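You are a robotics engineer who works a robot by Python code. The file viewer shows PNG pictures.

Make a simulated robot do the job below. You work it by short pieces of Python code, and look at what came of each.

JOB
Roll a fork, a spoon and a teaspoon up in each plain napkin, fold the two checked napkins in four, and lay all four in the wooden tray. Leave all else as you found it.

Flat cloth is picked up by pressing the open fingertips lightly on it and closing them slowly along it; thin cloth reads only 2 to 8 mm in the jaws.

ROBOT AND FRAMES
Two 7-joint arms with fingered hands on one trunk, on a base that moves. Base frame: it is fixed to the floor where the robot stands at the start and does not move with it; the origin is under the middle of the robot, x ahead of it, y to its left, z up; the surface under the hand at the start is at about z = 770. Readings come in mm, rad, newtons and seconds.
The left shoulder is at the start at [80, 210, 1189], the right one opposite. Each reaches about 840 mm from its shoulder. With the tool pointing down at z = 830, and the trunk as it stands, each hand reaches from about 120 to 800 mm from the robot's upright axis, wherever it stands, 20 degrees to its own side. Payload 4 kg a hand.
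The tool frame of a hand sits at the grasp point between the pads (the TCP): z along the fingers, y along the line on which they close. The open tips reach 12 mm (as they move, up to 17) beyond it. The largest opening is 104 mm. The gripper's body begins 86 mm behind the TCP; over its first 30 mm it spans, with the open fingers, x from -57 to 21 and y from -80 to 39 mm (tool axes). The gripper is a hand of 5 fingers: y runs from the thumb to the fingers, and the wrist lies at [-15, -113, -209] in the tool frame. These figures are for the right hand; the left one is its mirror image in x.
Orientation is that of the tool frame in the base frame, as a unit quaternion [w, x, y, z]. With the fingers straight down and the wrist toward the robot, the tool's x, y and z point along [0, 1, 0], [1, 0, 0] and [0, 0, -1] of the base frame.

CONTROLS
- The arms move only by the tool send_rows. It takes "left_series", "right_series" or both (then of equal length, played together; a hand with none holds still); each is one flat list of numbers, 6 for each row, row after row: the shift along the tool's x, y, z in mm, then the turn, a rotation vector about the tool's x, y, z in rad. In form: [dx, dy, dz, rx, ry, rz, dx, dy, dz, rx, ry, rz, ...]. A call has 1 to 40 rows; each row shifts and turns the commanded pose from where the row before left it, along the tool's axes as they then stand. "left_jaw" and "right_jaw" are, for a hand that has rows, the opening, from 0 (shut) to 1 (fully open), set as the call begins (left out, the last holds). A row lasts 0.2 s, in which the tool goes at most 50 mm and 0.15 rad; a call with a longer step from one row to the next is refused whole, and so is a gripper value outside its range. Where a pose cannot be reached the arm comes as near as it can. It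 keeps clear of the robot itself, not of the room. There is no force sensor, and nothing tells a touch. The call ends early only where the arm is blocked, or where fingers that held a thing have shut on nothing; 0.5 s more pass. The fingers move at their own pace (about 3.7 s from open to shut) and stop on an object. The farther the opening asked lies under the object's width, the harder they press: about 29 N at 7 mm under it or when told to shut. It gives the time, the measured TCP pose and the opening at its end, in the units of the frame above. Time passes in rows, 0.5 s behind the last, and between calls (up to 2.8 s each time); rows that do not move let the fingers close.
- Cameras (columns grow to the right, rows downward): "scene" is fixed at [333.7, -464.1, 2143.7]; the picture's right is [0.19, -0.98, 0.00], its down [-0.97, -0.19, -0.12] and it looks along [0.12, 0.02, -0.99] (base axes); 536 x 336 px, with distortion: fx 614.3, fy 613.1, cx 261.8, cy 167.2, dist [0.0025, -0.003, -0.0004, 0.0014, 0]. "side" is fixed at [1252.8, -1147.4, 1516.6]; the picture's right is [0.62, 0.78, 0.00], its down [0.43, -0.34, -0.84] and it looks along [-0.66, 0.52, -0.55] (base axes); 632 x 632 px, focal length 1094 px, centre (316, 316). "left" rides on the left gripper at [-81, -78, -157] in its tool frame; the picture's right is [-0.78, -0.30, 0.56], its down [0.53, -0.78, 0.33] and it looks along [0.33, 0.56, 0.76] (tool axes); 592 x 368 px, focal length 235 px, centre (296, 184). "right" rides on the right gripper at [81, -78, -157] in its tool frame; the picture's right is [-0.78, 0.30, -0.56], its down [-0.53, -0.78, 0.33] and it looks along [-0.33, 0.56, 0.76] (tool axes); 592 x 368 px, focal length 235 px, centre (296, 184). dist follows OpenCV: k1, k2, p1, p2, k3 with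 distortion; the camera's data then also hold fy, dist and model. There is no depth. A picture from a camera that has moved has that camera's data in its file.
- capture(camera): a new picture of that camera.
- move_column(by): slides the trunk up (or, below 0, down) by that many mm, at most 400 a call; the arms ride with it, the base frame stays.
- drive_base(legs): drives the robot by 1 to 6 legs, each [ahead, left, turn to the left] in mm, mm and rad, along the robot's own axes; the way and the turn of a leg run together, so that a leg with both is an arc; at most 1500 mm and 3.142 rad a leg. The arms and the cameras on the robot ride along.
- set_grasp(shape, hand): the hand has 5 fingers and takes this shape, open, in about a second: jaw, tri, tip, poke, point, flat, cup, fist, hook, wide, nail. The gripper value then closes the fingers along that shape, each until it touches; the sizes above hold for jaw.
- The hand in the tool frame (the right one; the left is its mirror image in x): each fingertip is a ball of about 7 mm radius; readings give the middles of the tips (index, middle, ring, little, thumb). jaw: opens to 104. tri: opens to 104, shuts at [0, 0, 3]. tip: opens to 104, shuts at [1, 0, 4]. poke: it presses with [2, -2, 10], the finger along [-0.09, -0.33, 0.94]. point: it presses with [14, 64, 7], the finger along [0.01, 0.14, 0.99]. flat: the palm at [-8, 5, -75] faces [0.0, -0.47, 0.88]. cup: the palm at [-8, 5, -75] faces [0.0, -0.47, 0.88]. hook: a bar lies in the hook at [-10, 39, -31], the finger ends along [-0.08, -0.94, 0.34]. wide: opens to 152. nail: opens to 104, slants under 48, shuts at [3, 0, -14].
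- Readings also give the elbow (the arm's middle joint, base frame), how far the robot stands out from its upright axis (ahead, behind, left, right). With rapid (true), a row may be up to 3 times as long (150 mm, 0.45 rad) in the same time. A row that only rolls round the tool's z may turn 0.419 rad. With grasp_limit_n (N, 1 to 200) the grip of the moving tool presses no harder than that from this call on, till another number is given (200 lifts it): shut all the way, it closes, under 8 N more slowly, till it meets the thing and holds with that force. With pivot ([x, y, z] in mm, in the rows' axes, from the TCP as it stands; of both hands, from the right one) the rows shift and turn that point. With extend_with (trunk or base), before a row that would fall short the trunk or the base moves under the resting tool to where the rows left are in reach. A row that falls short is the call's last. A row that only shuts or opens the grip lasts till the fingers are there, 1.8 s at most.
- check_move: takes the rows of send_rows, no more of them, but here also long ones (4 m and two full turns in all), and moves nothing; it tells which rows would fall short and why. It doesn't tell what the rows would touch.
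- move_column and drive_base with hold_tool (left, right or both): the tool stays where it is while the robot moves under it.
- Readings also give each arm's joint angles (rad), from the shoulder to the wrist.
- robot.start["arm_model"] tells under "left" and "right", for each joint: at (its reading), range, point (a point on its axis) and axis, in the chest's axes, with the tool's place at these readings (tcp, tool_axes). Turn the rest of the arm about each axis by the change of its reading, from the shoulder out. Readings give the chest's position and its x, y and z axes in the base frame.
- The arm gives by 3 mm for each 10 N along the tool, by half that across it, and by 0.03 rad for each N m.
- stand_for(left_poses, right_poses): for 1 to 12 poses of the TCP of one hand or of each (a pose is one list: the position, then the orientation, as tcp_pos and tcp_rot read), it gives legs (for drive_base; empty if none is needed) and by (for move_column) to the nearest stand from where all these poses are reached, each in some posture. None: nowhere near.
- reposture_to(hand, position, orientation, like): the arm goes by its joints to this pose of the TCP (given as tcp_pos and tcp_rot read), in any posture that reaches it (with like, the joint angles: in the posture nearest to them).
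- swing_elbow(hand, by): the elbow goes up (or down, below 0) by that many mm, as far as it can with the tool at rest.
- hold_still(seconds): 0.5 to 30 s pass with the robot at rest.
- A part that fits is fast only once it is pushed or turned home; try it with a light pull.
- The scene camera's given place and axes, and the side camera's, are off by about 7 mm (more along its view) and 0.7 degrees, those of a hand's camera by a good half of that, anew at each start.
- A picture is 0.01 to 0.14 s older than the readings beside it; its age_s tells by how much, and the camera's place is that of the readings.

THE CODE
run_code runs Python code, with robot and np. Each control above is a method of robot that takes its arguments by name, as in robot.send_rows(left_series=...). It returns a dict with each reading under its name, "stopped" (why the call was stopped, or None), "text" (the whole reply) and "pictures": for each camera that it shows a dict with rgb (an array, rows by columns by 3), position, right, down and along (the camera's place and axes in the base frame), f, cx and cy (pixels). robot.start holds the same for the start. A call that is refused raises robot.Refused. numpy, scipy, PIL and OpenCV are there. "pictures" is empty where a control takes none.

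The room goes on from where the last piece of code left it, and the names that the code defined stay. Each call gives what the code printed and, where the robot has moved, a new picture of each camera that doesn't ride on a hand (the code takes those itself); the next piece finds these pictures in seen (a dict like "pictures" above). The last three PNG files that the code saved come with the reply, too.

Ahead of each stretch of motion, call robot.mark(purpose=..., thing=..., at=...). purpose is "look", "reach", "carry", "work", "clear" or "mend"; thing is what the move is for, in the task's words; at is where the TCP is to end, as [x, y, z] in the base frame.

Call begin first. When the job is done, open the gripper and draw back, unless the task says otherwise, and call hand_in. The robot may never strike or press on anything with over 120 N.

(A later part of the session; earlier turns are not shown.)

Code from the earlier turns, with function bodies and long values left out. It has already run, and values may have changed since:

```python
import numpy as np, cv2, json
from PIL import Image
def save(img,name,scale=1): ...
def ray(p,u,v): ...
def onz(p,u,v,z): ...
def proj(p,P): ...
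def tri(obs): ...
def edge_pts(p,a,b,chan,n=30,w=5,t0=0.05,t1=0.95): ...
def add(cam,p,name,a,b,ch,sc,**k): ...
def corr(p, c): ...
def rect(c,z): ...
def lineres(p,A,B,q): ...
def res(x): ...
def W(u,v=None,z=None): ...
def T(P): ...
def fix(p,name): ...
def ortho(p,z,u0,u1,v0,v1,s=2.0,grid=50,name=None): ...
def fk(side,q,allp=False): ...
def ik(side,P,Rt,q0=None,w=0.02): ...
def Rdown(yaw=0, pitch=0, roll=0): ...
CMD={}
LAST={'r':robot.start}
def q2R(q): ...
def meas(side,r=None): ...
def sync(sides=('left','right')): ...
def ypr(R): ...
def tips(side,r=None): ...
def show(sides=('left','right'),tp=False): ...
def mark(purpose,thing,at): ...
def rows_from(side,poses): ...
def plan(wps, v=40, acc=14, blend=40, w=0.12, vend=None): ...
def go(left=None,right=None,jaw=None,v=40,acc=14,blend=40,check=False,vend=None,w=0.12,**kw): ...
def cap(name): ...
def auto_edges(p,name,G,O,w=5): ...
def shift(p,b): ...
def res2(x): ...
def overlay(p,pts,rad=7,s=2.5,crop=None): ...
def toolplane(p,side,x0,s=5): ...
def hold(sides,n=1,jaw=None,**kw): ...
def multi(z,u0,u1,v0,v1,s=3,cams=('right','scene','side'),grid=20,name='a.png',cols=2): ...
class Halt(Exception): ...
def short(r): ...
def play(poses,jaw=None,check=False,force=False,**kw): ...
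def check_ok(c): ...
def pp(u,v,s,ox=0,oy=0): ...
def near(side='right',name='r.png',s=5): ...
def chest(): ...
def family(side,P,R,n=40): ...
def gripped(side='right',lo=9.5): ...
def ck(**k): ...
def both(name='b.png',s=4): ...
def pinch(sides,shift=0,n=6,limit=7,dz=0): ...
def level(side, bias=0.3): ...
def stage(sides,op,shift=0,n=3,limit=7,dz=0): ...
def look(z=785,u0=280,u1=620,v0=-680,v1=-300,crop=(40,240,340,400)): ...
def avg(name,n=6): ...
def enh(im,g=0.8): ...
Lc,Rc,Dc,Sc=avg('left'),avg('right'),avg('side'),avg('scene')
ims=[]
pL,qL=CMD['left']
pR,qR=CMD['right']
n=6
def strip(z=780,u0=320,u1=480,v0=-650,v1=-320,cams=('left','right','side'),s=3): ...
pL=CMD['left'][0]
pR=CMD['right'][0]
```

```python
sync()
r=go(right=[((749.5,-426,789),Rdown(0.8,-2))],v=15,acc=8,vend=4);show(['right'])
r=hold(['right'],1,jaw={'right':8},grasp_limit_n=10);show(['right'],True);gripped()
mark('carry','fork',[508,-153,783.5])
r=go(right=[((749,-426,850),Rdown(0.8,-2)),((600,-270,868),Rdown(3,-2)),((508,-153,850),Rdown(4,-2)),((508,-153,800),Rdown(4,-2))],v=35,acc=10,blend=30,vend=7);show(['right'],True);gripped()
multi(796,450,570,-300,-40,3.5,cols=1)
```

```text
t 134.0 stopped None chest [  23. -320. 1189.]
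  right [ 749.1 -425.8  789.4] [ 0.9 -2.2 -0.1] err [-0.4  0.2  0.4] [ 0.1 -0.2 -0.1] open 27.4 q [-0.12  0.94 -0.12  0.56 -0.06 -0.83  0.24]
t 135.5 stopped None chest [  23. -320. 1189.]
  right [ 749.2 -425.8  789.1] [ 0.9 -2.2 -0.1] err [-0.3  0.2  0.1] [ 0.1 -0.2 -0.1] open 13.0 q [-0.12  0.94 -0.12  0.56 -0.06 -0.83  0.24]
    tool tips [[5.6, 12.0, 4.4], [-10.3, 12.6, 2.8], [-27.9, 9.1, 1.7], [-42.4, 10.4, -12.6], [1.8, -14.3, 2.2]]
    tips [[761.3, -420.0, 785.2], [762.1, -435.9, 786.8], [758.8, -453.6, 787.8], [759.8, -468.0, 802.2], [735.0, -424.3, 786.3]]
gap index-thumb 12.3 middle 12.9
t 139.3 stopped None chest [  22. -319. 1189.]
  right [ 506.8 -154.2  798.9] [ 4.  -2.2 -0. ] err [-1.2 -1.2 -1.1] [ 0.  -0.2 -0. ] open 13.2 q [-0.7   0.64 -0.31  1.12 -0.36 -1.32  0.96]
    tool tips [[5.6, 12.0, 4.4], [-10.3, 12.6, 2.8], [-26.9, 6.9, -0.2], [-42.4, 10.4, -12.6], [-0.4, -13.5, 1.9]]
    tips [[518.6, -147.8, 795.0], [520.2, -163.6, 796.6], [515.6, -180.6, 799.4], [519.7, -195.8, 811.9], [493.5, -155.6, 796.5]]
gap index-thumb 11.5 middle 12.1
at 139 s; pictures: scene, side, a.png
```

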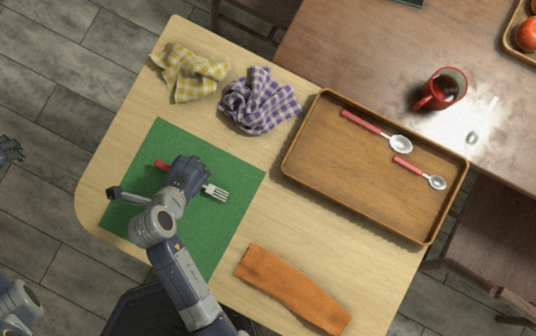

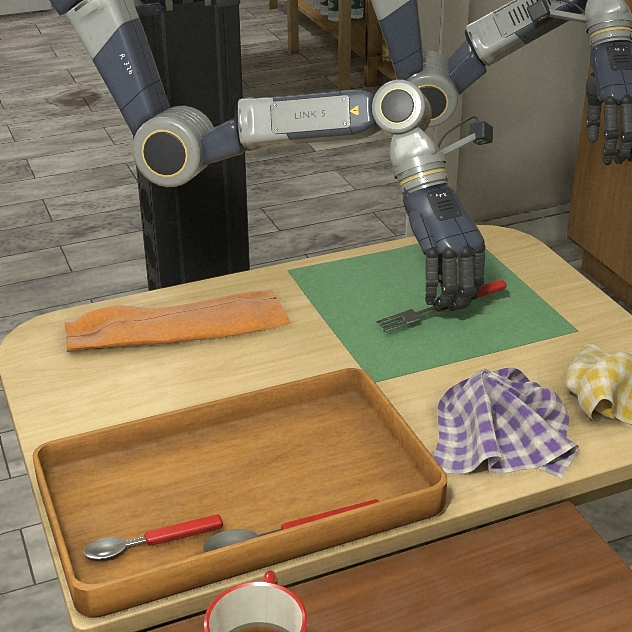

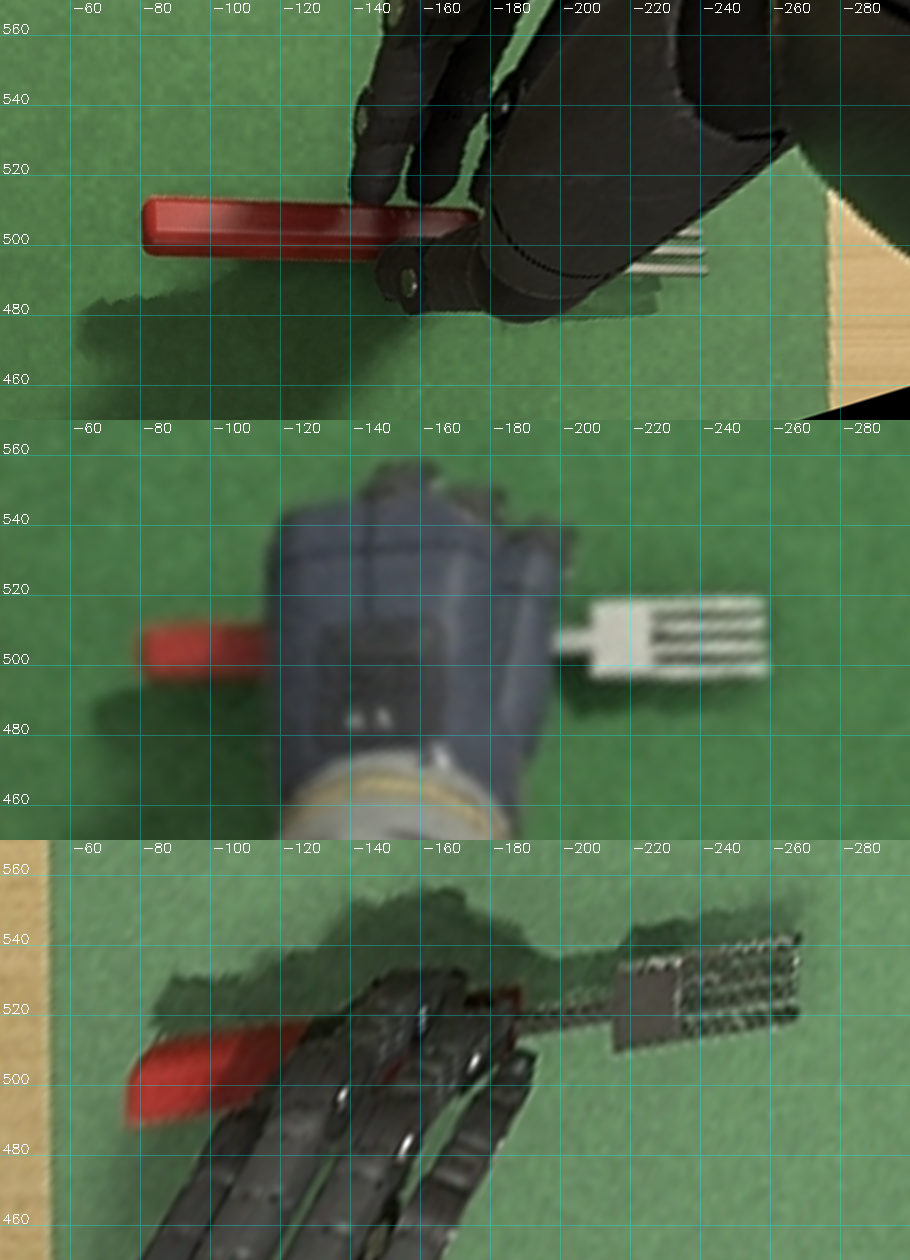

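```python
sync()
r=go(right=[((508,-154,783.6),Rdown(3.2,-2))],v=8,acc=5,vend=3);show(['right'])
mark('clear','fork',[508,-154,820])
r=hold(['right'],1,jaw={'right':26});sync()
mark('reach','spoon',[739,-452,815])
r=go(right=[((508,-154,850),Rdown(3,-2)),((600,-290,872),Rdown(0,-1)),((739,-452,865),Rdown(-2,0)),((739,-452,818),Rdown(-2,0))],jaw={'right':104},v=32,blend=35,vend=8);show(['right'],True)
multi(786,720,850,-660,-330,3.5,cams=('right','scene'),cols=1)
ortho(cap('scene'),780,440,620,-330,-10,3,name='b.png',grid=20);
```

```text
t 140.4 stopped None chest [  22. -319. 1189.]
  right [ 508.  -154.1  785.6] [ 3.6 -2.3 -0.2] err [ 0.  -0.1  2. ] [ 0.4 -0.3 -0.2] open 12.8 q [-0.71  0.64 -0.31  1.08 -0.38 -1.28  0.98]
t 145.5 stopped None chest [  23. -320. 1189.]
  right [ 738.6 -453.7  816.7] [-2.3  0.4 -0.1] err [-0.4 -1.7 -1.3] [-0.3  0.4 -0.1] open 97.0 q [-0.08  0.92 -0.1   0.7  -0.06 -1.    0.23]
    tool tips [[5.4, 57.3, 2.6], [-10.5, 58.3, 4.3], [-27.9, 59.7, -0.2], [-42.2, 54.5, -16.9], [0.3, -60.0, 0.7]]
    tips [[796.0, -450.7, 813.7], [796.4, -466.6, 812.0], [797.1, -484.0, 816.6], [791.4, -498.1, 833.3], [678.6, -451.0, 816.4]]
at 147 s; pictures: scene, side, a.png, b.png
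```

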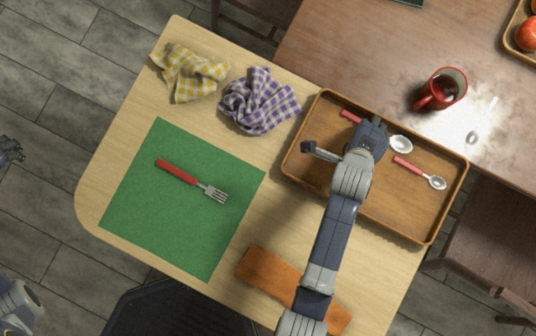

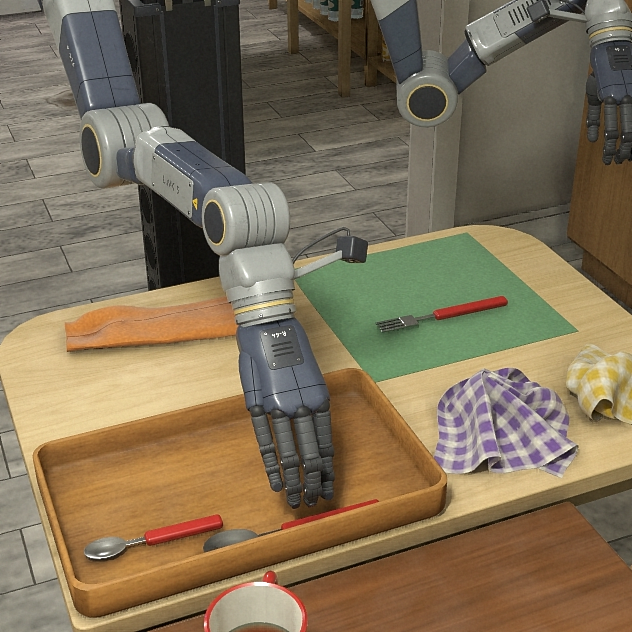

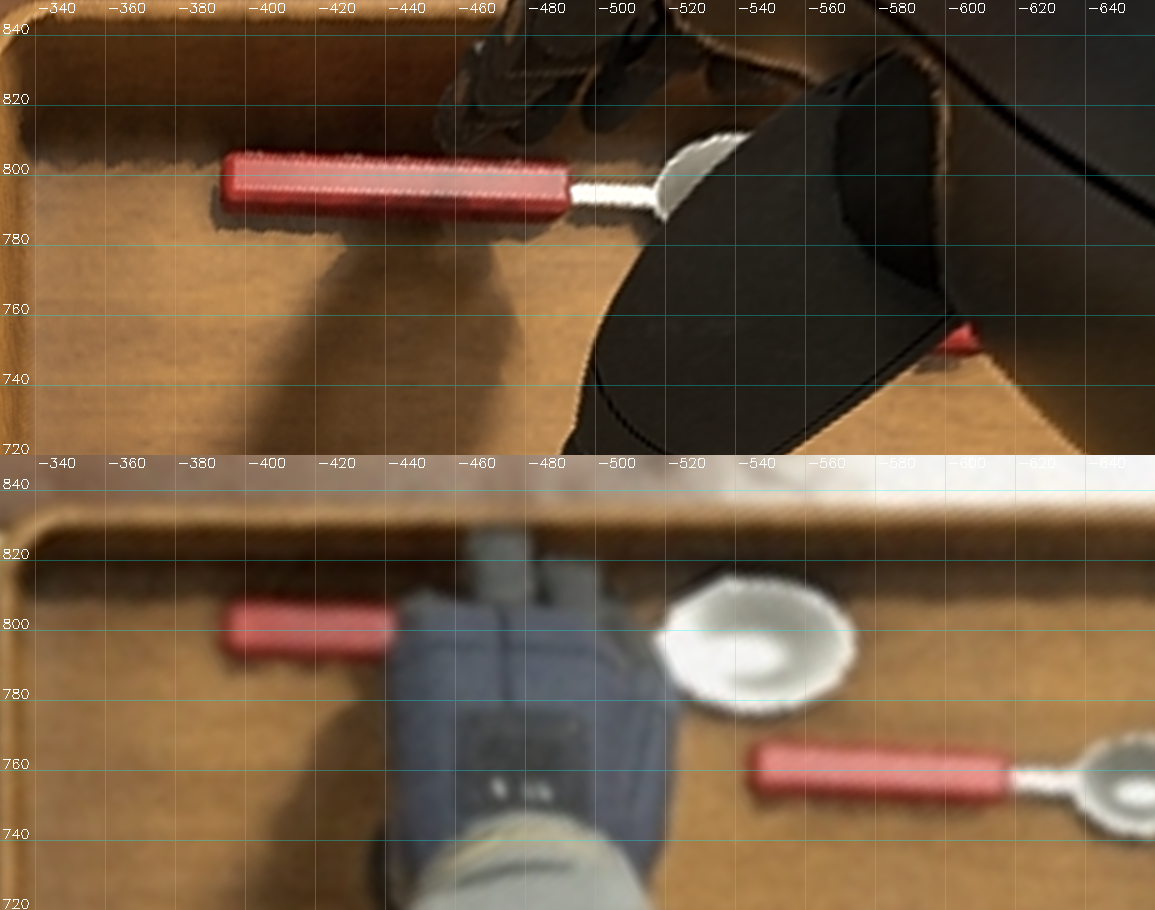

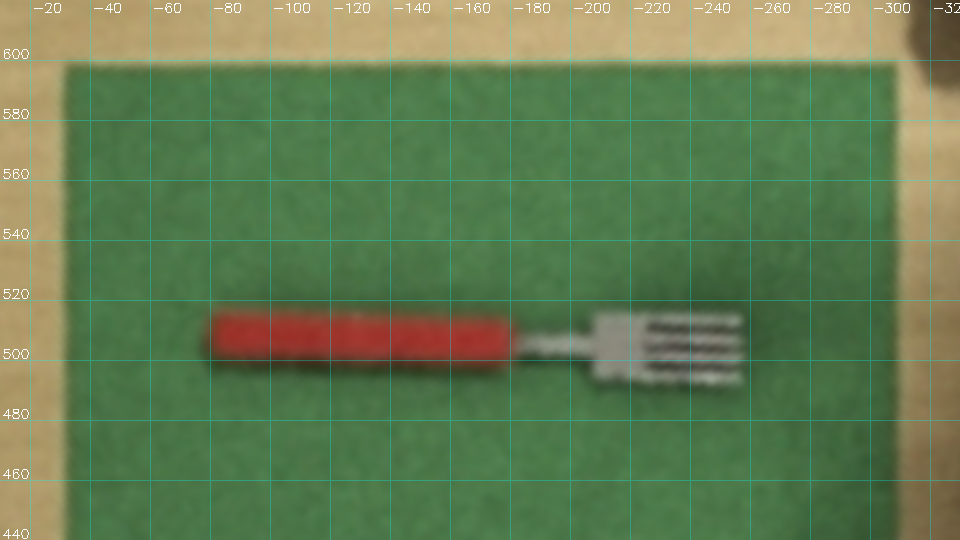

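```python
sync();Rq=Rdown(-2,0,-3)
r=go(right=[((739.5,-456,796.2),Rq)],v=8,acc=5,vend=2.5);show(['right'],True)
mark('work','spoon',[697,-418,796])
r=go(right=[((735,-422,796),Rq),((696,-418,796),Rq)],v=10,acc=4,blend=10,vend=4);show(['right'],True)
multi(786,700,850,-660,-330,3.5,cams=('right','scene'),cols=1)
```

```text
t 150.3 stopped None chest [  23. -320. 1189.]
  right [ 739.4 -455.2  797.5] [-2.  -0.3 -2.7] err [-0.1  0.8  1.3] [ 0.  -0.3  0.3] open 97.0 q [-0.09  0.92 -0.12  0.65 -0.1  -0.93  0.26]
    tool tips [[5.4, 57.3, 2.6], [-10.5, 58.3, 4.3], [-27.9, 59.7, -0.2], [-42.8, 55.5, -17.6], [0.3, -60.0, 0.7]]
    tips [[796.9, -452.0, 794.9], [797.3, -468.0, 794.0], [798.1, -485.2, 799.3], [793.3, -499.1, 817.4], [679.5, -452.9, 796.5]]
t 152.9 stopped None chest [  23. -320. 1189.]
  right [ 695.6 -417.7  796.4] [-2.  -0.3 -2.9] err [-0.4  0.3  0.4] [ 0.  -0.3  0.1] open 96.8 q [-0.15  0.76 -0.14  0.9  -0.16 -1.06  0.35]
    tool tips [[5.4, 57.3, 2.6], [-10.5, 58.3, 4.3], [-27.9, 59.7, -0.2], [-42.8, 55.5, -17.6], [0.3, -60.0, 0.7]]
    tips [[753.1, -414.4, 793.8], [753.5, -430.4, 792.9], [754.3, -447.6, 798.3], [749.5, -461.4, 816.4], [635.7, -415.3, 795.4]]
at 154 s; pictures: scene, side, a.png
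```

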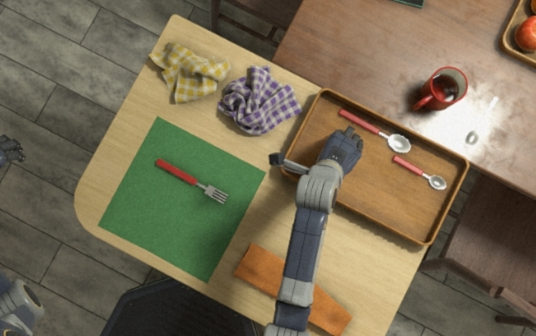

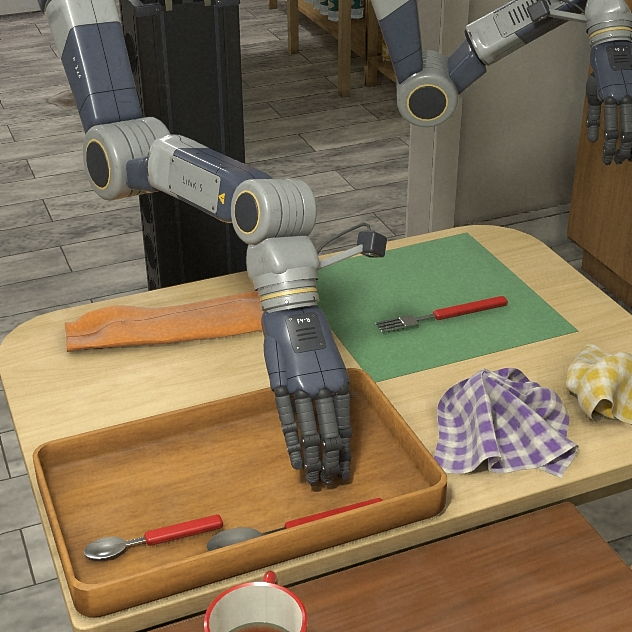

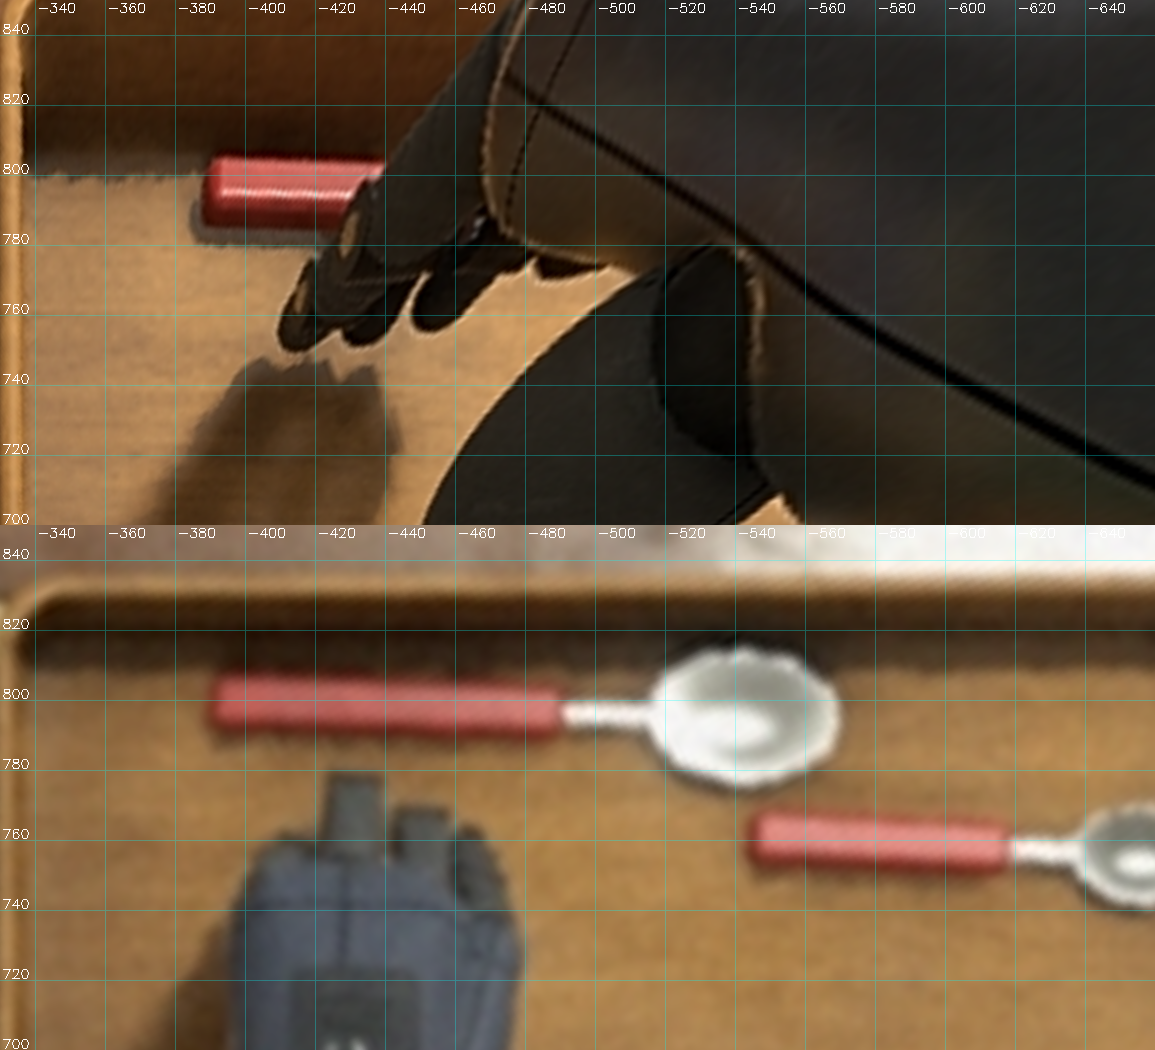

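```python
sync()
mark('mend','spoon',[748,-470,786])
r=go(right=[((720,-445,835),Rdown(0,0,0))],v=20,acc=10)
r=robot.set_grasp(shape='point',hand='right');LAST['r']=r;show(['right'],True)
near();
```

```text
t 157.4 stopped None chest [  23. -320. 1189.]
  right [ 719.7 -445.   834.8] [-0.   0.1 -0.1] err [-0.3 -0.  -0.2] [-0.   0.1 -0.1] open 96.0 q [-0.08  0.86 -0.1   0.87 -0.04 -1.09  0.19]
    tool tips [[14.5, 62.5, -0.5], [-10.1, -8.1, -51.8], [-24.9, -9.9, -58.9], [-37.8, -11.2, -60.9], [25.5, 36.8, -23.2]]
    tips [[782.2, -430.6, 835.2], [711.7, -455.0, 886.6], [709.8, -469.8, 893.8], [708.5, -482.7, 895.8], [756.5, -419.5, 857.9]]
at 157 s; pictures: scene, side, r.png
```

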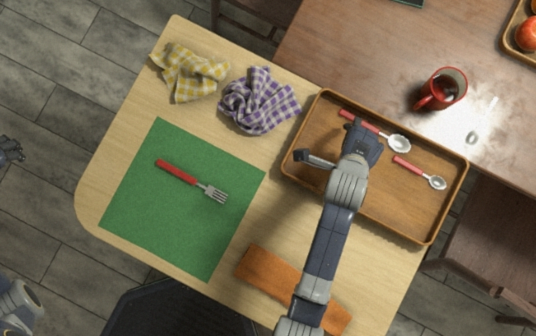

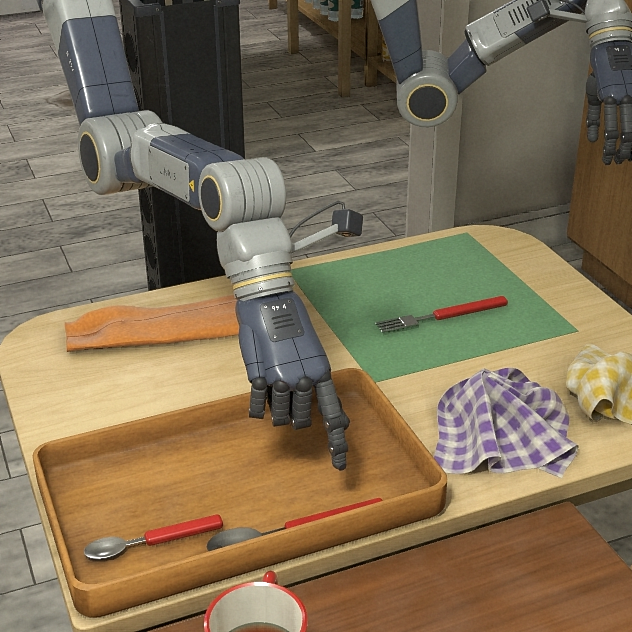

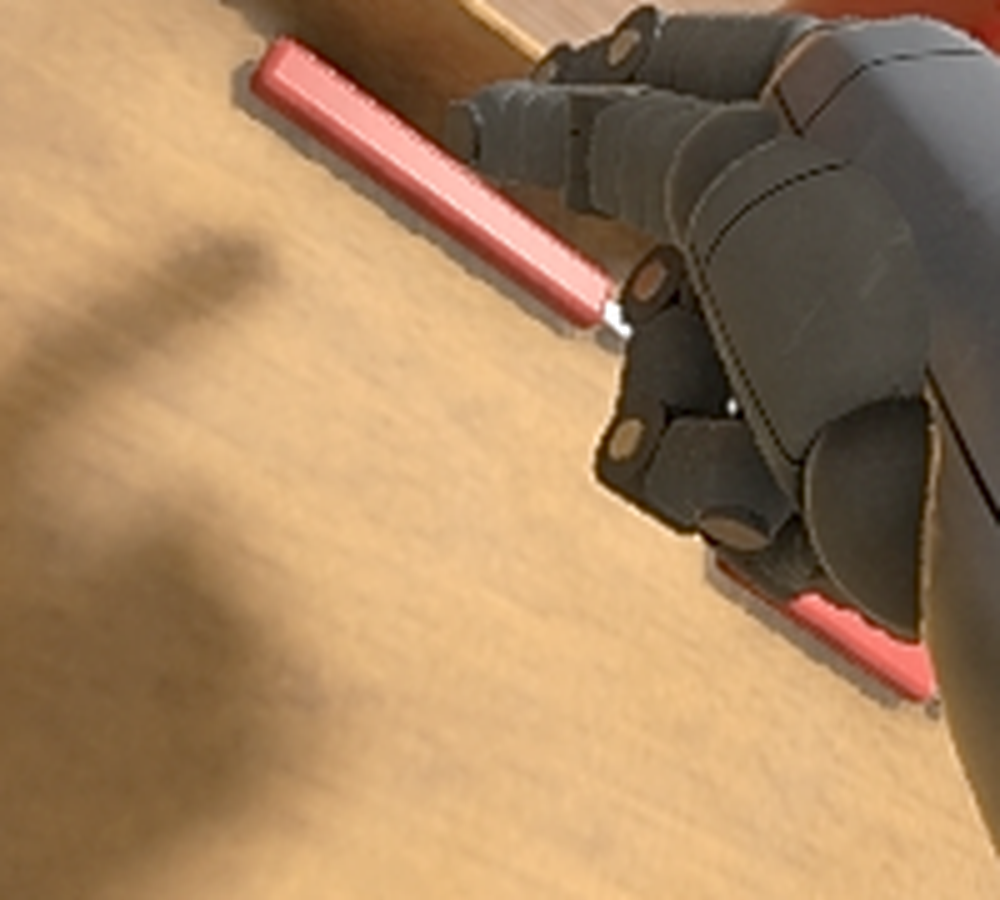

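```python
sync()
r=go(right=[((750,-470.5,825),Rdown()),((750,-470.5,786.5),Rdown())],v=14,acc=8,blend=10,vend=3);show(['right'],True)
if abs(meas('right')[0][2]-786.5)>4: raise Halt('blocked')
mark('work','spoon',[700,-466,786])
r=go(right=[((699,-466,786.5),Rdown())],v=10,acc=4,vend=4);show(['right'],True)
r=go(right=[((703,-466,822),Rdown())],v=20,acc=8)
r=robot.set_grasp(shape='jaw',hand='right');LAST['r']=r;show(['right'])
multi(786,690,850,-660,-330,3.5,cams=('right','scene','side'),cols=1)
```

```text
t 159.3 stopped None chest [  23. -320. 1189.]
  right [ 750.3 -470.6  786.1] [-0.   0.1 -0.1] err [ 0.3 -0.1 -0.4] [-0.   0.1 -0.1] open 0.0 q [-0.05  0.96 -0.09  0.53 -0.01 -0.85  0.14]
    tool tips [[13.7, 62.2, 0.0], [-9.8, -6.7, -57.8], [-25.0, -11.0, -62.3], [-36.9, -10.3, -66.7], [16.7, 30.2, -27.2]]
    tips [[812.5, -457.0, 786.0], [743.6, -480.3, 843.9], [739.3, -495.5, 848.5], [740.0, -507.4, 852.9], [780.5, -453.9, 813.2]]
t 161.3 stopped None chest [  23. -320. 1189.]
  right [ 699.3 -466.6  786.1] [-0.   0.1 -0.1] err [ 0.3 -0.6 -0.4] [-0.   0.1 -0.1] open 0.0 q [-0.05  0.74 -0.1   0.91 -0.03 -1.01  0.16]
    tool tips [[13.7, 62.2, 0.0], [-9.8, -6.7, -57.8], [-25.0, -11.0, -62.3], [-36.9, -10.3, -66.7], [16.7, 30.2, -27.2]]
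    tips [[761.5, -452.9, 786.0], [692.7, -476.3, 843.9], [688.4, -491.5, 848.5], [689.1, -503.4, 852.9], [729.6, -449.9, 813.2]]
t 163.3 stopped None chest [  23. -320. 1189.]
  right [ 703.3 -466.4  821.4] [-0.   0.1 -0.1] err [ 0.3 -0.4 -0.6] [-0.   0.1 -0.1] open 94.0 q [-0.04  0.78 -0.09  0.96 -0.02 -1.1   0.15]
at 164 s; pictures: scene, side, a.png
```

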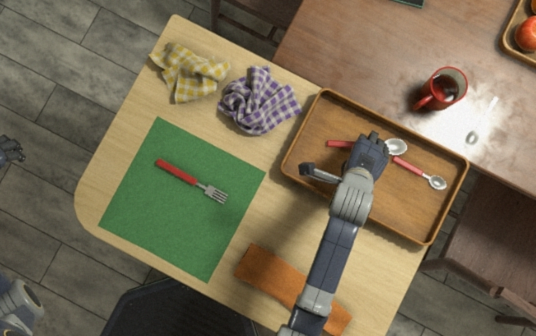

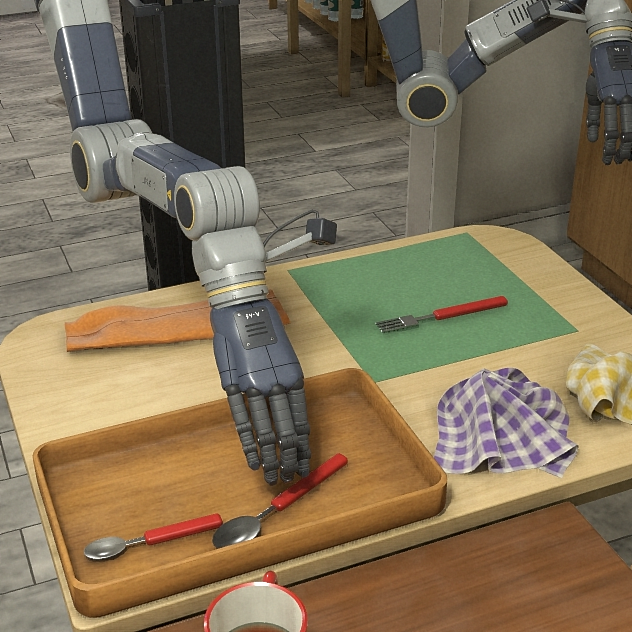

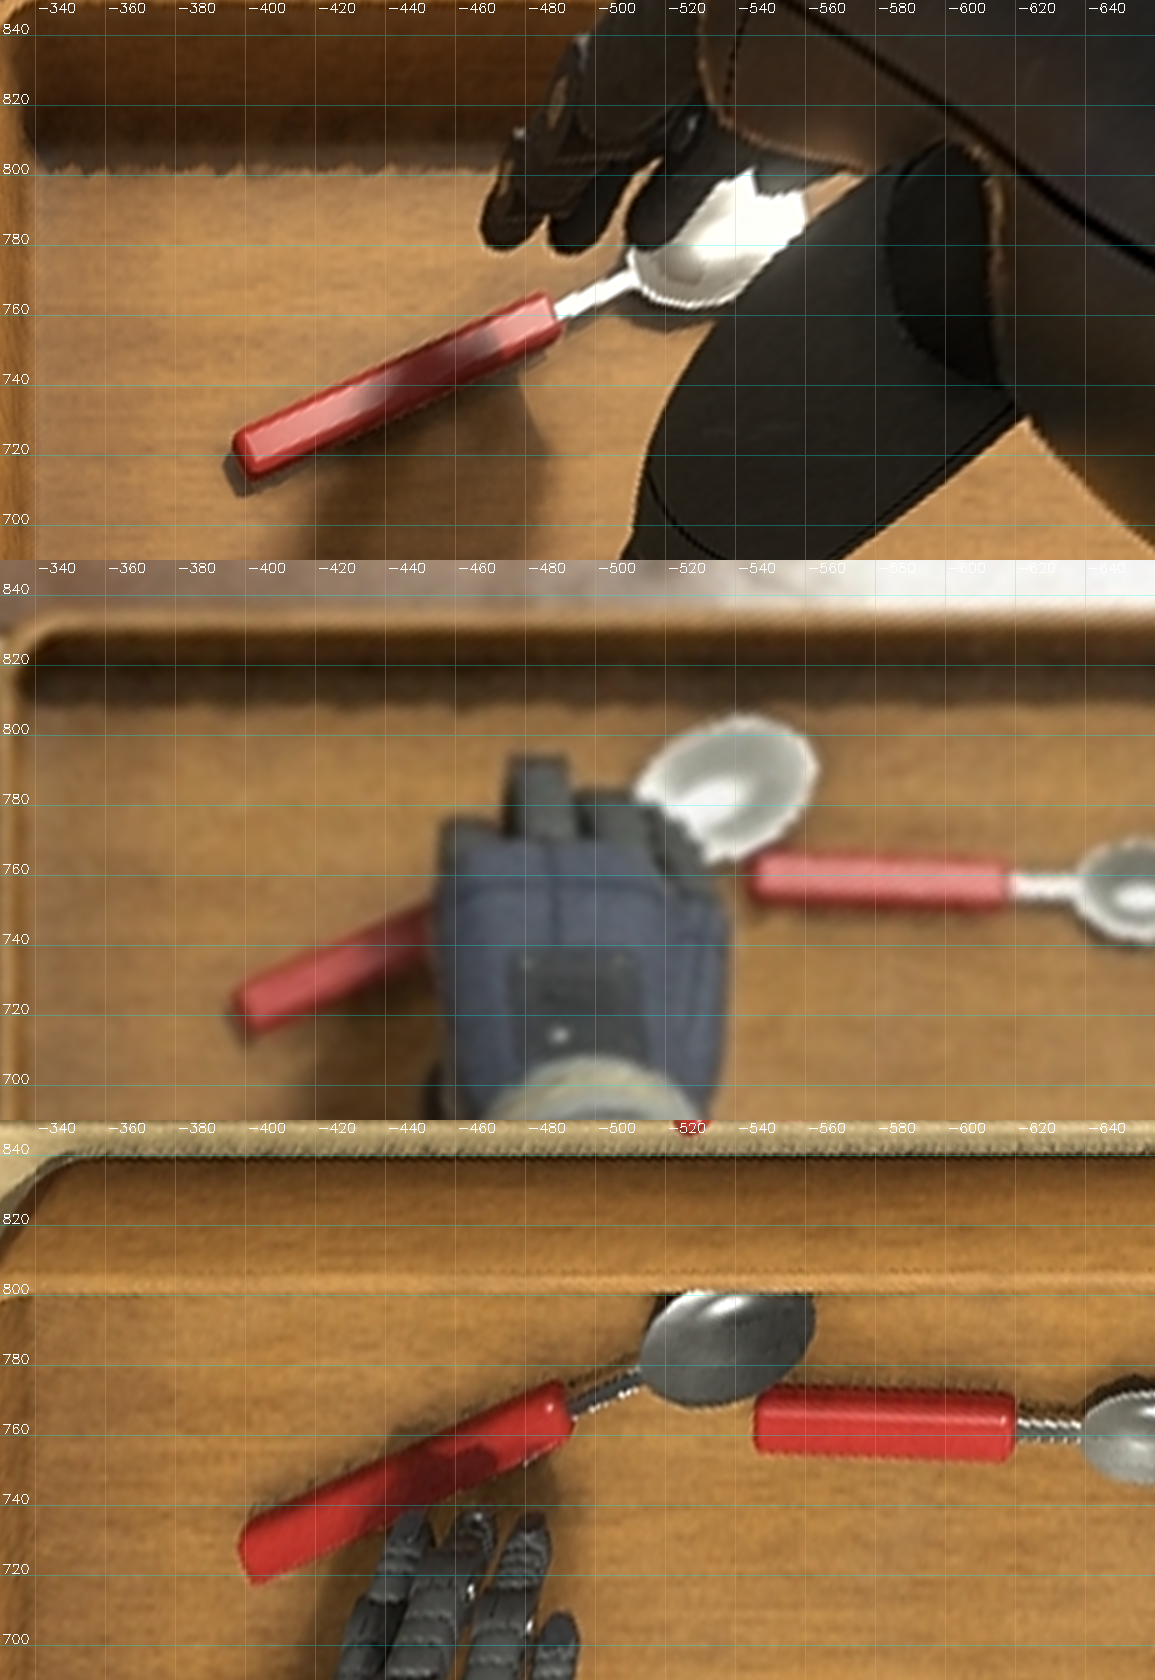

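```python
sync()
mark('reach','spoon',[749.5,-464.5,789])
r=go(right=[((749.5,-464.5,812),Rdown(24.3,-2))],v=5,acc=3,w=0.042,jaw={'right':27});show(['right'])
if LAST['r']['right_opening']>30: r=hold(['right'],1)
sync()
r=go(right=[((749.5,-464.5,789),Rdown(24.3,-2))],v=12,acc=8,vend=4);show(['right'])
r=hold(['right'],1,jaw={'right':8},grasp_limit_n=10);show(['right'],True);gripped()
mark('carry','spoon',[492,-153,793])
r=go(right=[((749,-464,850),Rdown(22,-2)),((590,-280,868),Rdown(8,-2)),((492,-153,850),Rdown(3,-2)),((492,-153,812),Rdown(3,-2))],v=35,acc=10,blend=30,vend=7);show(['right'],True);gripped()
multi(806,440,560,-300,-40,3.5,cols=1)
```

```text
t 166.6 stopped None chest [  23. -320. 1189.]
  right [ 749.5 -464.4  812.3] [24.6 -2.   0.2] err [-0.   0.1  0.3] [0.3 0.  0.2] open 28.1 q [ 0.02  1.   -0.06  0.53  0.38 -0.92 -0.53]
t 167.7 stopped None chest [  23. -320. 1189.]
  right [ 750.4 -464.   789.3] [24.2 -2.4  0.2] err [0.9 0.5 0.3] [-0.1 -0.4  0.2] open 28.2 q [ 0.02  1.   -0.05  0.46  0.39 -0.84 -0.56]
t 168.9 stopped None chest [  23. -320. 1189.]
  right [ 750.2 -464.1  789. ] [24.2 -2.3  0.2] err [0.7 0.4 0. ] [-0.1 -0.3  0.2] open 14.0 q [ 0.02  1.   -0.05  0.46  0.39 -0.84 -0.56]
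    tool tips [[6.2, 13.8, 3.5], [-11.2, 13.0, 4.2], [-26.2, 10.5, 0.5], [-42.8, 11.6, -12.2], [0.4, -11.4, 1.8]]
    tips [[760.4, -452.7, 786.1], [766.8, -468.9, 785.3], [770.6, -483.6, 788.8], [777.9, -498.6, 801.5], [739.7, -468.3, 786.7]]
gap index-thumb 11.2 middle 10.4
t 173.0 stopped None chest [  22. -319. 1189.]
  right [ 492.5 -152.7  812.2] [ 2.7 -2.  -0.1] err [0.5 0.3 0.2] [-0.3  0.  -0.1] open 12.2 q [-0.71  0.64 -0.34  1.18 -0.36 -1.4   0.99]
    tool tips [[6.2, 13.8, 3.5], [-11.2, 13.0, 4.2], [-26.2, 10.5, 0.5], [-42.8, 11.6, -12.2], [-0.6, -11.9, 2.8]]
    tips [[506.1, -145.9, 809.2], [506.2, -163.3, 808.5], [504.3, -178.4, 812.1], [505.7, -194.9, 824.9], [480.8, -153.9, 809.0]]
gap index-thumb 11.7 middle 10.9
at 173 s; pictures: scene, side, a.png
```

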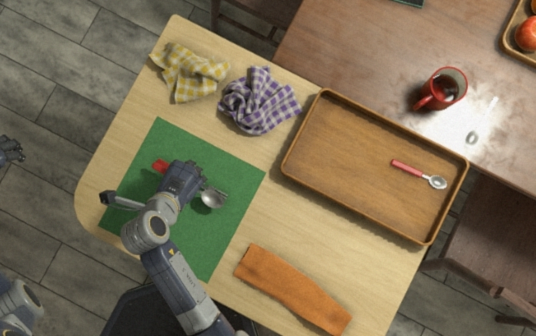

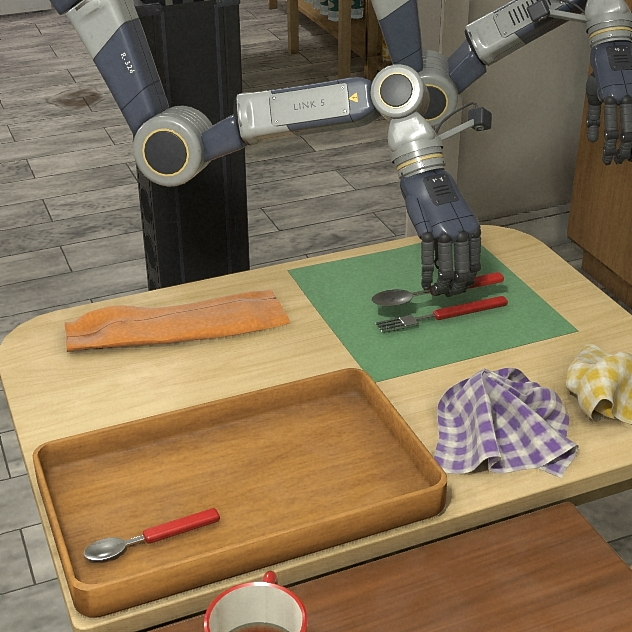

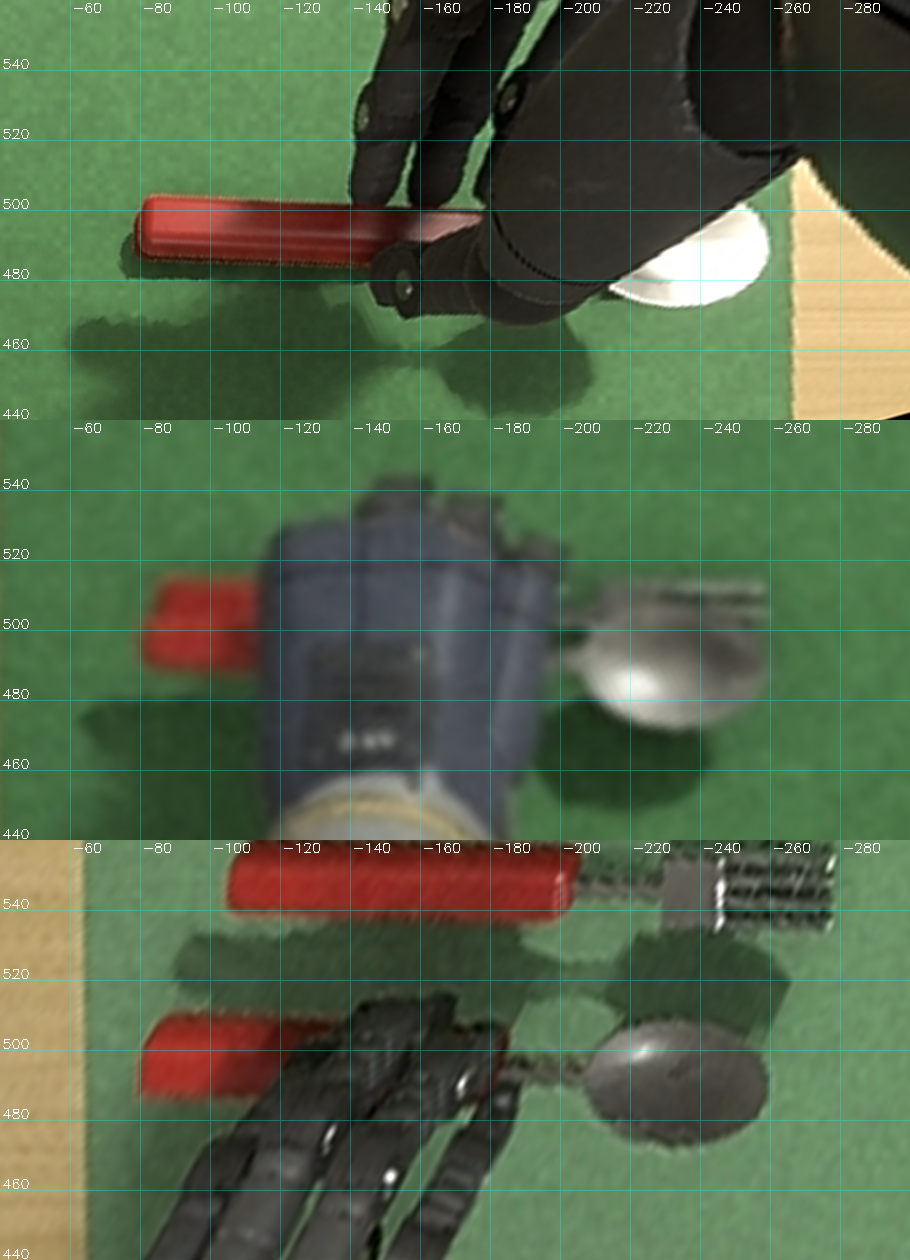

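```python
sync()
r=go(right=[((490,-153,793),Rdown(3.2,-2))],v=9,acc=5,vend=3);show(['right'])
mark('clear','spoon',[490,-153,825])
r=hold(['right'],1,jaw={'right':28});sync()
mark('reach','teaspoon',[753,-599,820])
r=go(right=[((490,-153,855),Rdown(3,-2)),((600,-330,872),Rdown(3,-2)),((753,-599,865),Rdown(4,-2)),((753,-599,820),Rdown(4,-2))],v=40,blend=35,vend=8);show(['right'],True)
multi(786,700,810,-700,-500,4,cams=('right','side'),cols=1)
ortho(cap('scene'),780,440,620,-330,-10,3,name='b.png',grid=20);
```

```text
t 174.0 stopped None chest [  22. -319. 1189.]
  right [ 490.6 -152.4  793.3] [ 3.2 -2.4  0.1] err [0.6 0.6 0.3] [ 0.  -0.4  0.1] open 12.6 q [-0.72  0.61 -0.35  1.15 -0.38 -1.34  1.01]
t 179.6 stopped None chest [  23. -320. 1189.]
  right [ 754.3 -599.2  817.8] [ 3.9 -1.8  0. ] err [ 1.3 -0.2 -2.2] [-0.1  0.2  0. ] open 29.0 q [ 0.18  0.99 -0.    0.58  0.19 -0.91 -0.31]
    tool tips [[5.8, 21.4, 3.7], [-10.3, 21.1, 4.3], [-27.9, 20.8, -0.1], [-42.8, 24.0, -11.9], [-0.4, -22.0, 2.7]]
    tips [[775.4, -592.0, 814.8], [776.2, -608.0, 814.2], [776.9, -625.6, 818.5], [780.8, -640.3, 830.4], [732.5, -601.1, 814.4]]
at 180 s; pictures: scene, side, a.png, b.png
```

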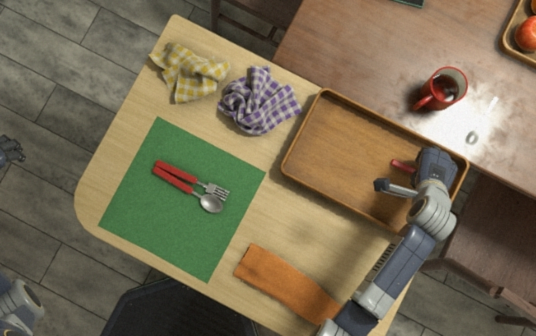

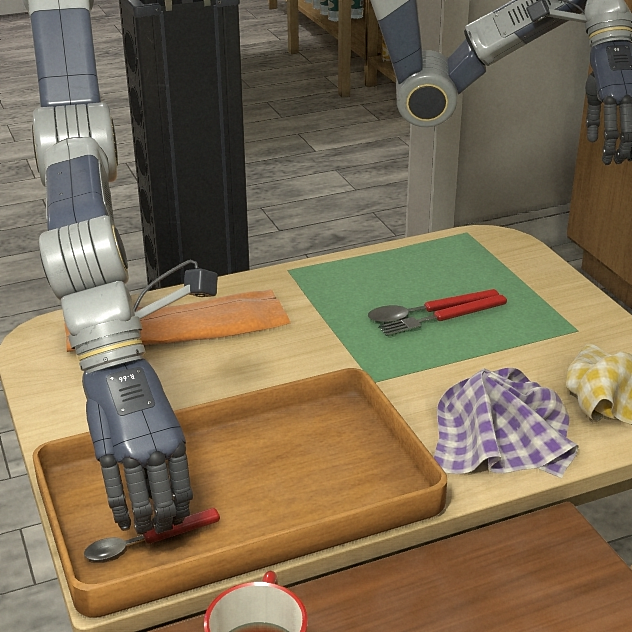

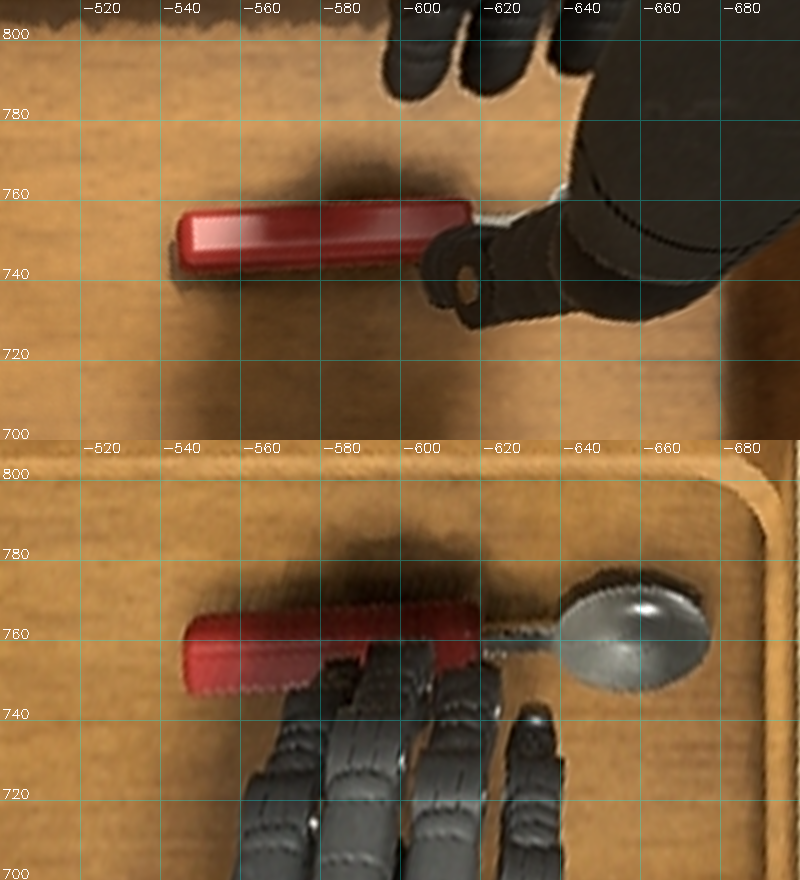

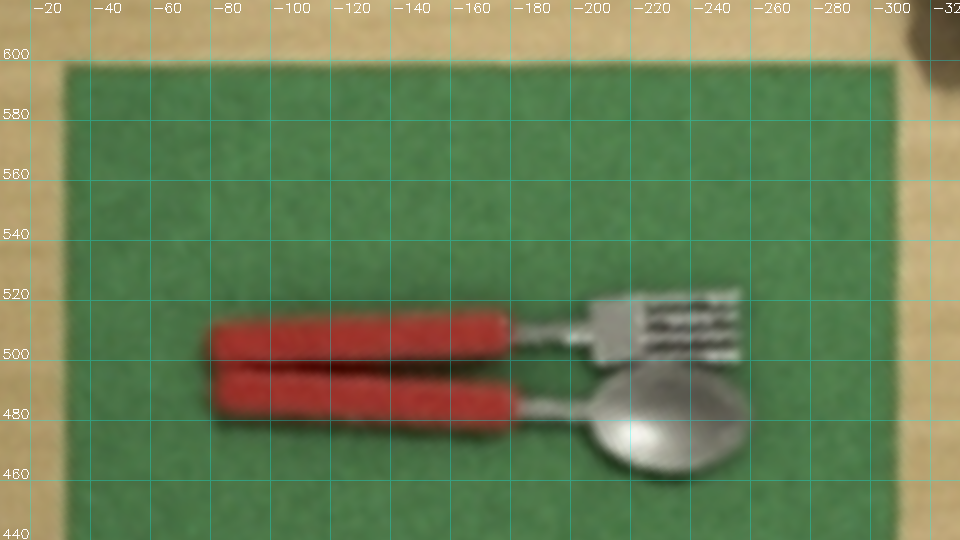

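```python
sync()
r=go(right=[((752.5,-598,789),Rdown(2.7,-2))],v=15,acc=8,vend=4);show(['right'])
r=hold(['right'],1,jaw={'right':8},grasp_limit_n=10);show(['right'],True);gripped()
mark('carry','teaspoon',[497,-134,795])
r=go(right=[((752,-598,850),Rdown(2.7,-2)),((600,-330,868),Rdown(3,-2)),((497,-134,850),Rdown(3,-2)),((497,-134,813),Rdown(3,-2))],v=38,acc=10,blend=30,vend=7);show(['right'],True);gripped()
multi(808,440,560,-300,-40,3.5,cols=1)
```

```text
t 180.7 stopped None chest [  23. -320. 1189.]
  right [ 752.3 -597.5  789.1] [ 2.8 -1.7 -0. ] err [-0.2  0.5  0.1] [0.1 0.3 0. ] open 29.2 q [ 0.18  0.97 -0.    0.51  0.18 -0.82 -0.3 ]
t 182.0 stopped None chest [  23. -320. 1189.]
  right [ 752.3 -597.5  789.2] [ 2.8 -1.7 -0. ] err [-0.2  0.5  0.2] [0.1 0.3 0. ] open 12.7 q [ 0.18  0.97 -0.    0.51  0.18 -0.82 -0.29]
    tool tips [[5.8, 11.8, 3.9], [-10.5, 14.5, 3.0], [-27.7, 9.0, 0.9], [-43.0, 10.9, -11.4], [0.1, -12.8, 2.5]]
    tips [[763.9, -591.1, 785.7], [767.4, -607.3, 786.6], [762.6, -624.7, 788.6], [764.9, -639.9, 801.0], [739.6, -598.0, 786.3]]
gap index-thumb 10.6 middle 13.3
t 186.3 stopped None chest [  22. -319. 1189.]
  right [ 494.5 -134.3  813.7] [ 3.3 -1.7 -0.2] err [-2.5 -0.3  0.7] [ 0.3  0.3 -0.2] open 12.7 q [-0.76  0.69 -0.31  1.1  -0.37 -1.38  1.  ]
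    tool tips [[5.8, 11.8, 3.9], [-10.9, 13.5, 4.5], [-28.4, 7.1, -0.1], [-43.0, 10.9, -11.4], [0.1, -12.8, 2.5]]
    tips [[506.0, -127.8, 810.1], [508.7, -144.4, 809.7], [503.2, -162.2, 814.1], [507.5, -176.5, 825.6], [481.8, -134.9, 810.8]]
gap index-thumb 10.6 middle 12.3
at 186 s; pictures: scene, side, a.png
```

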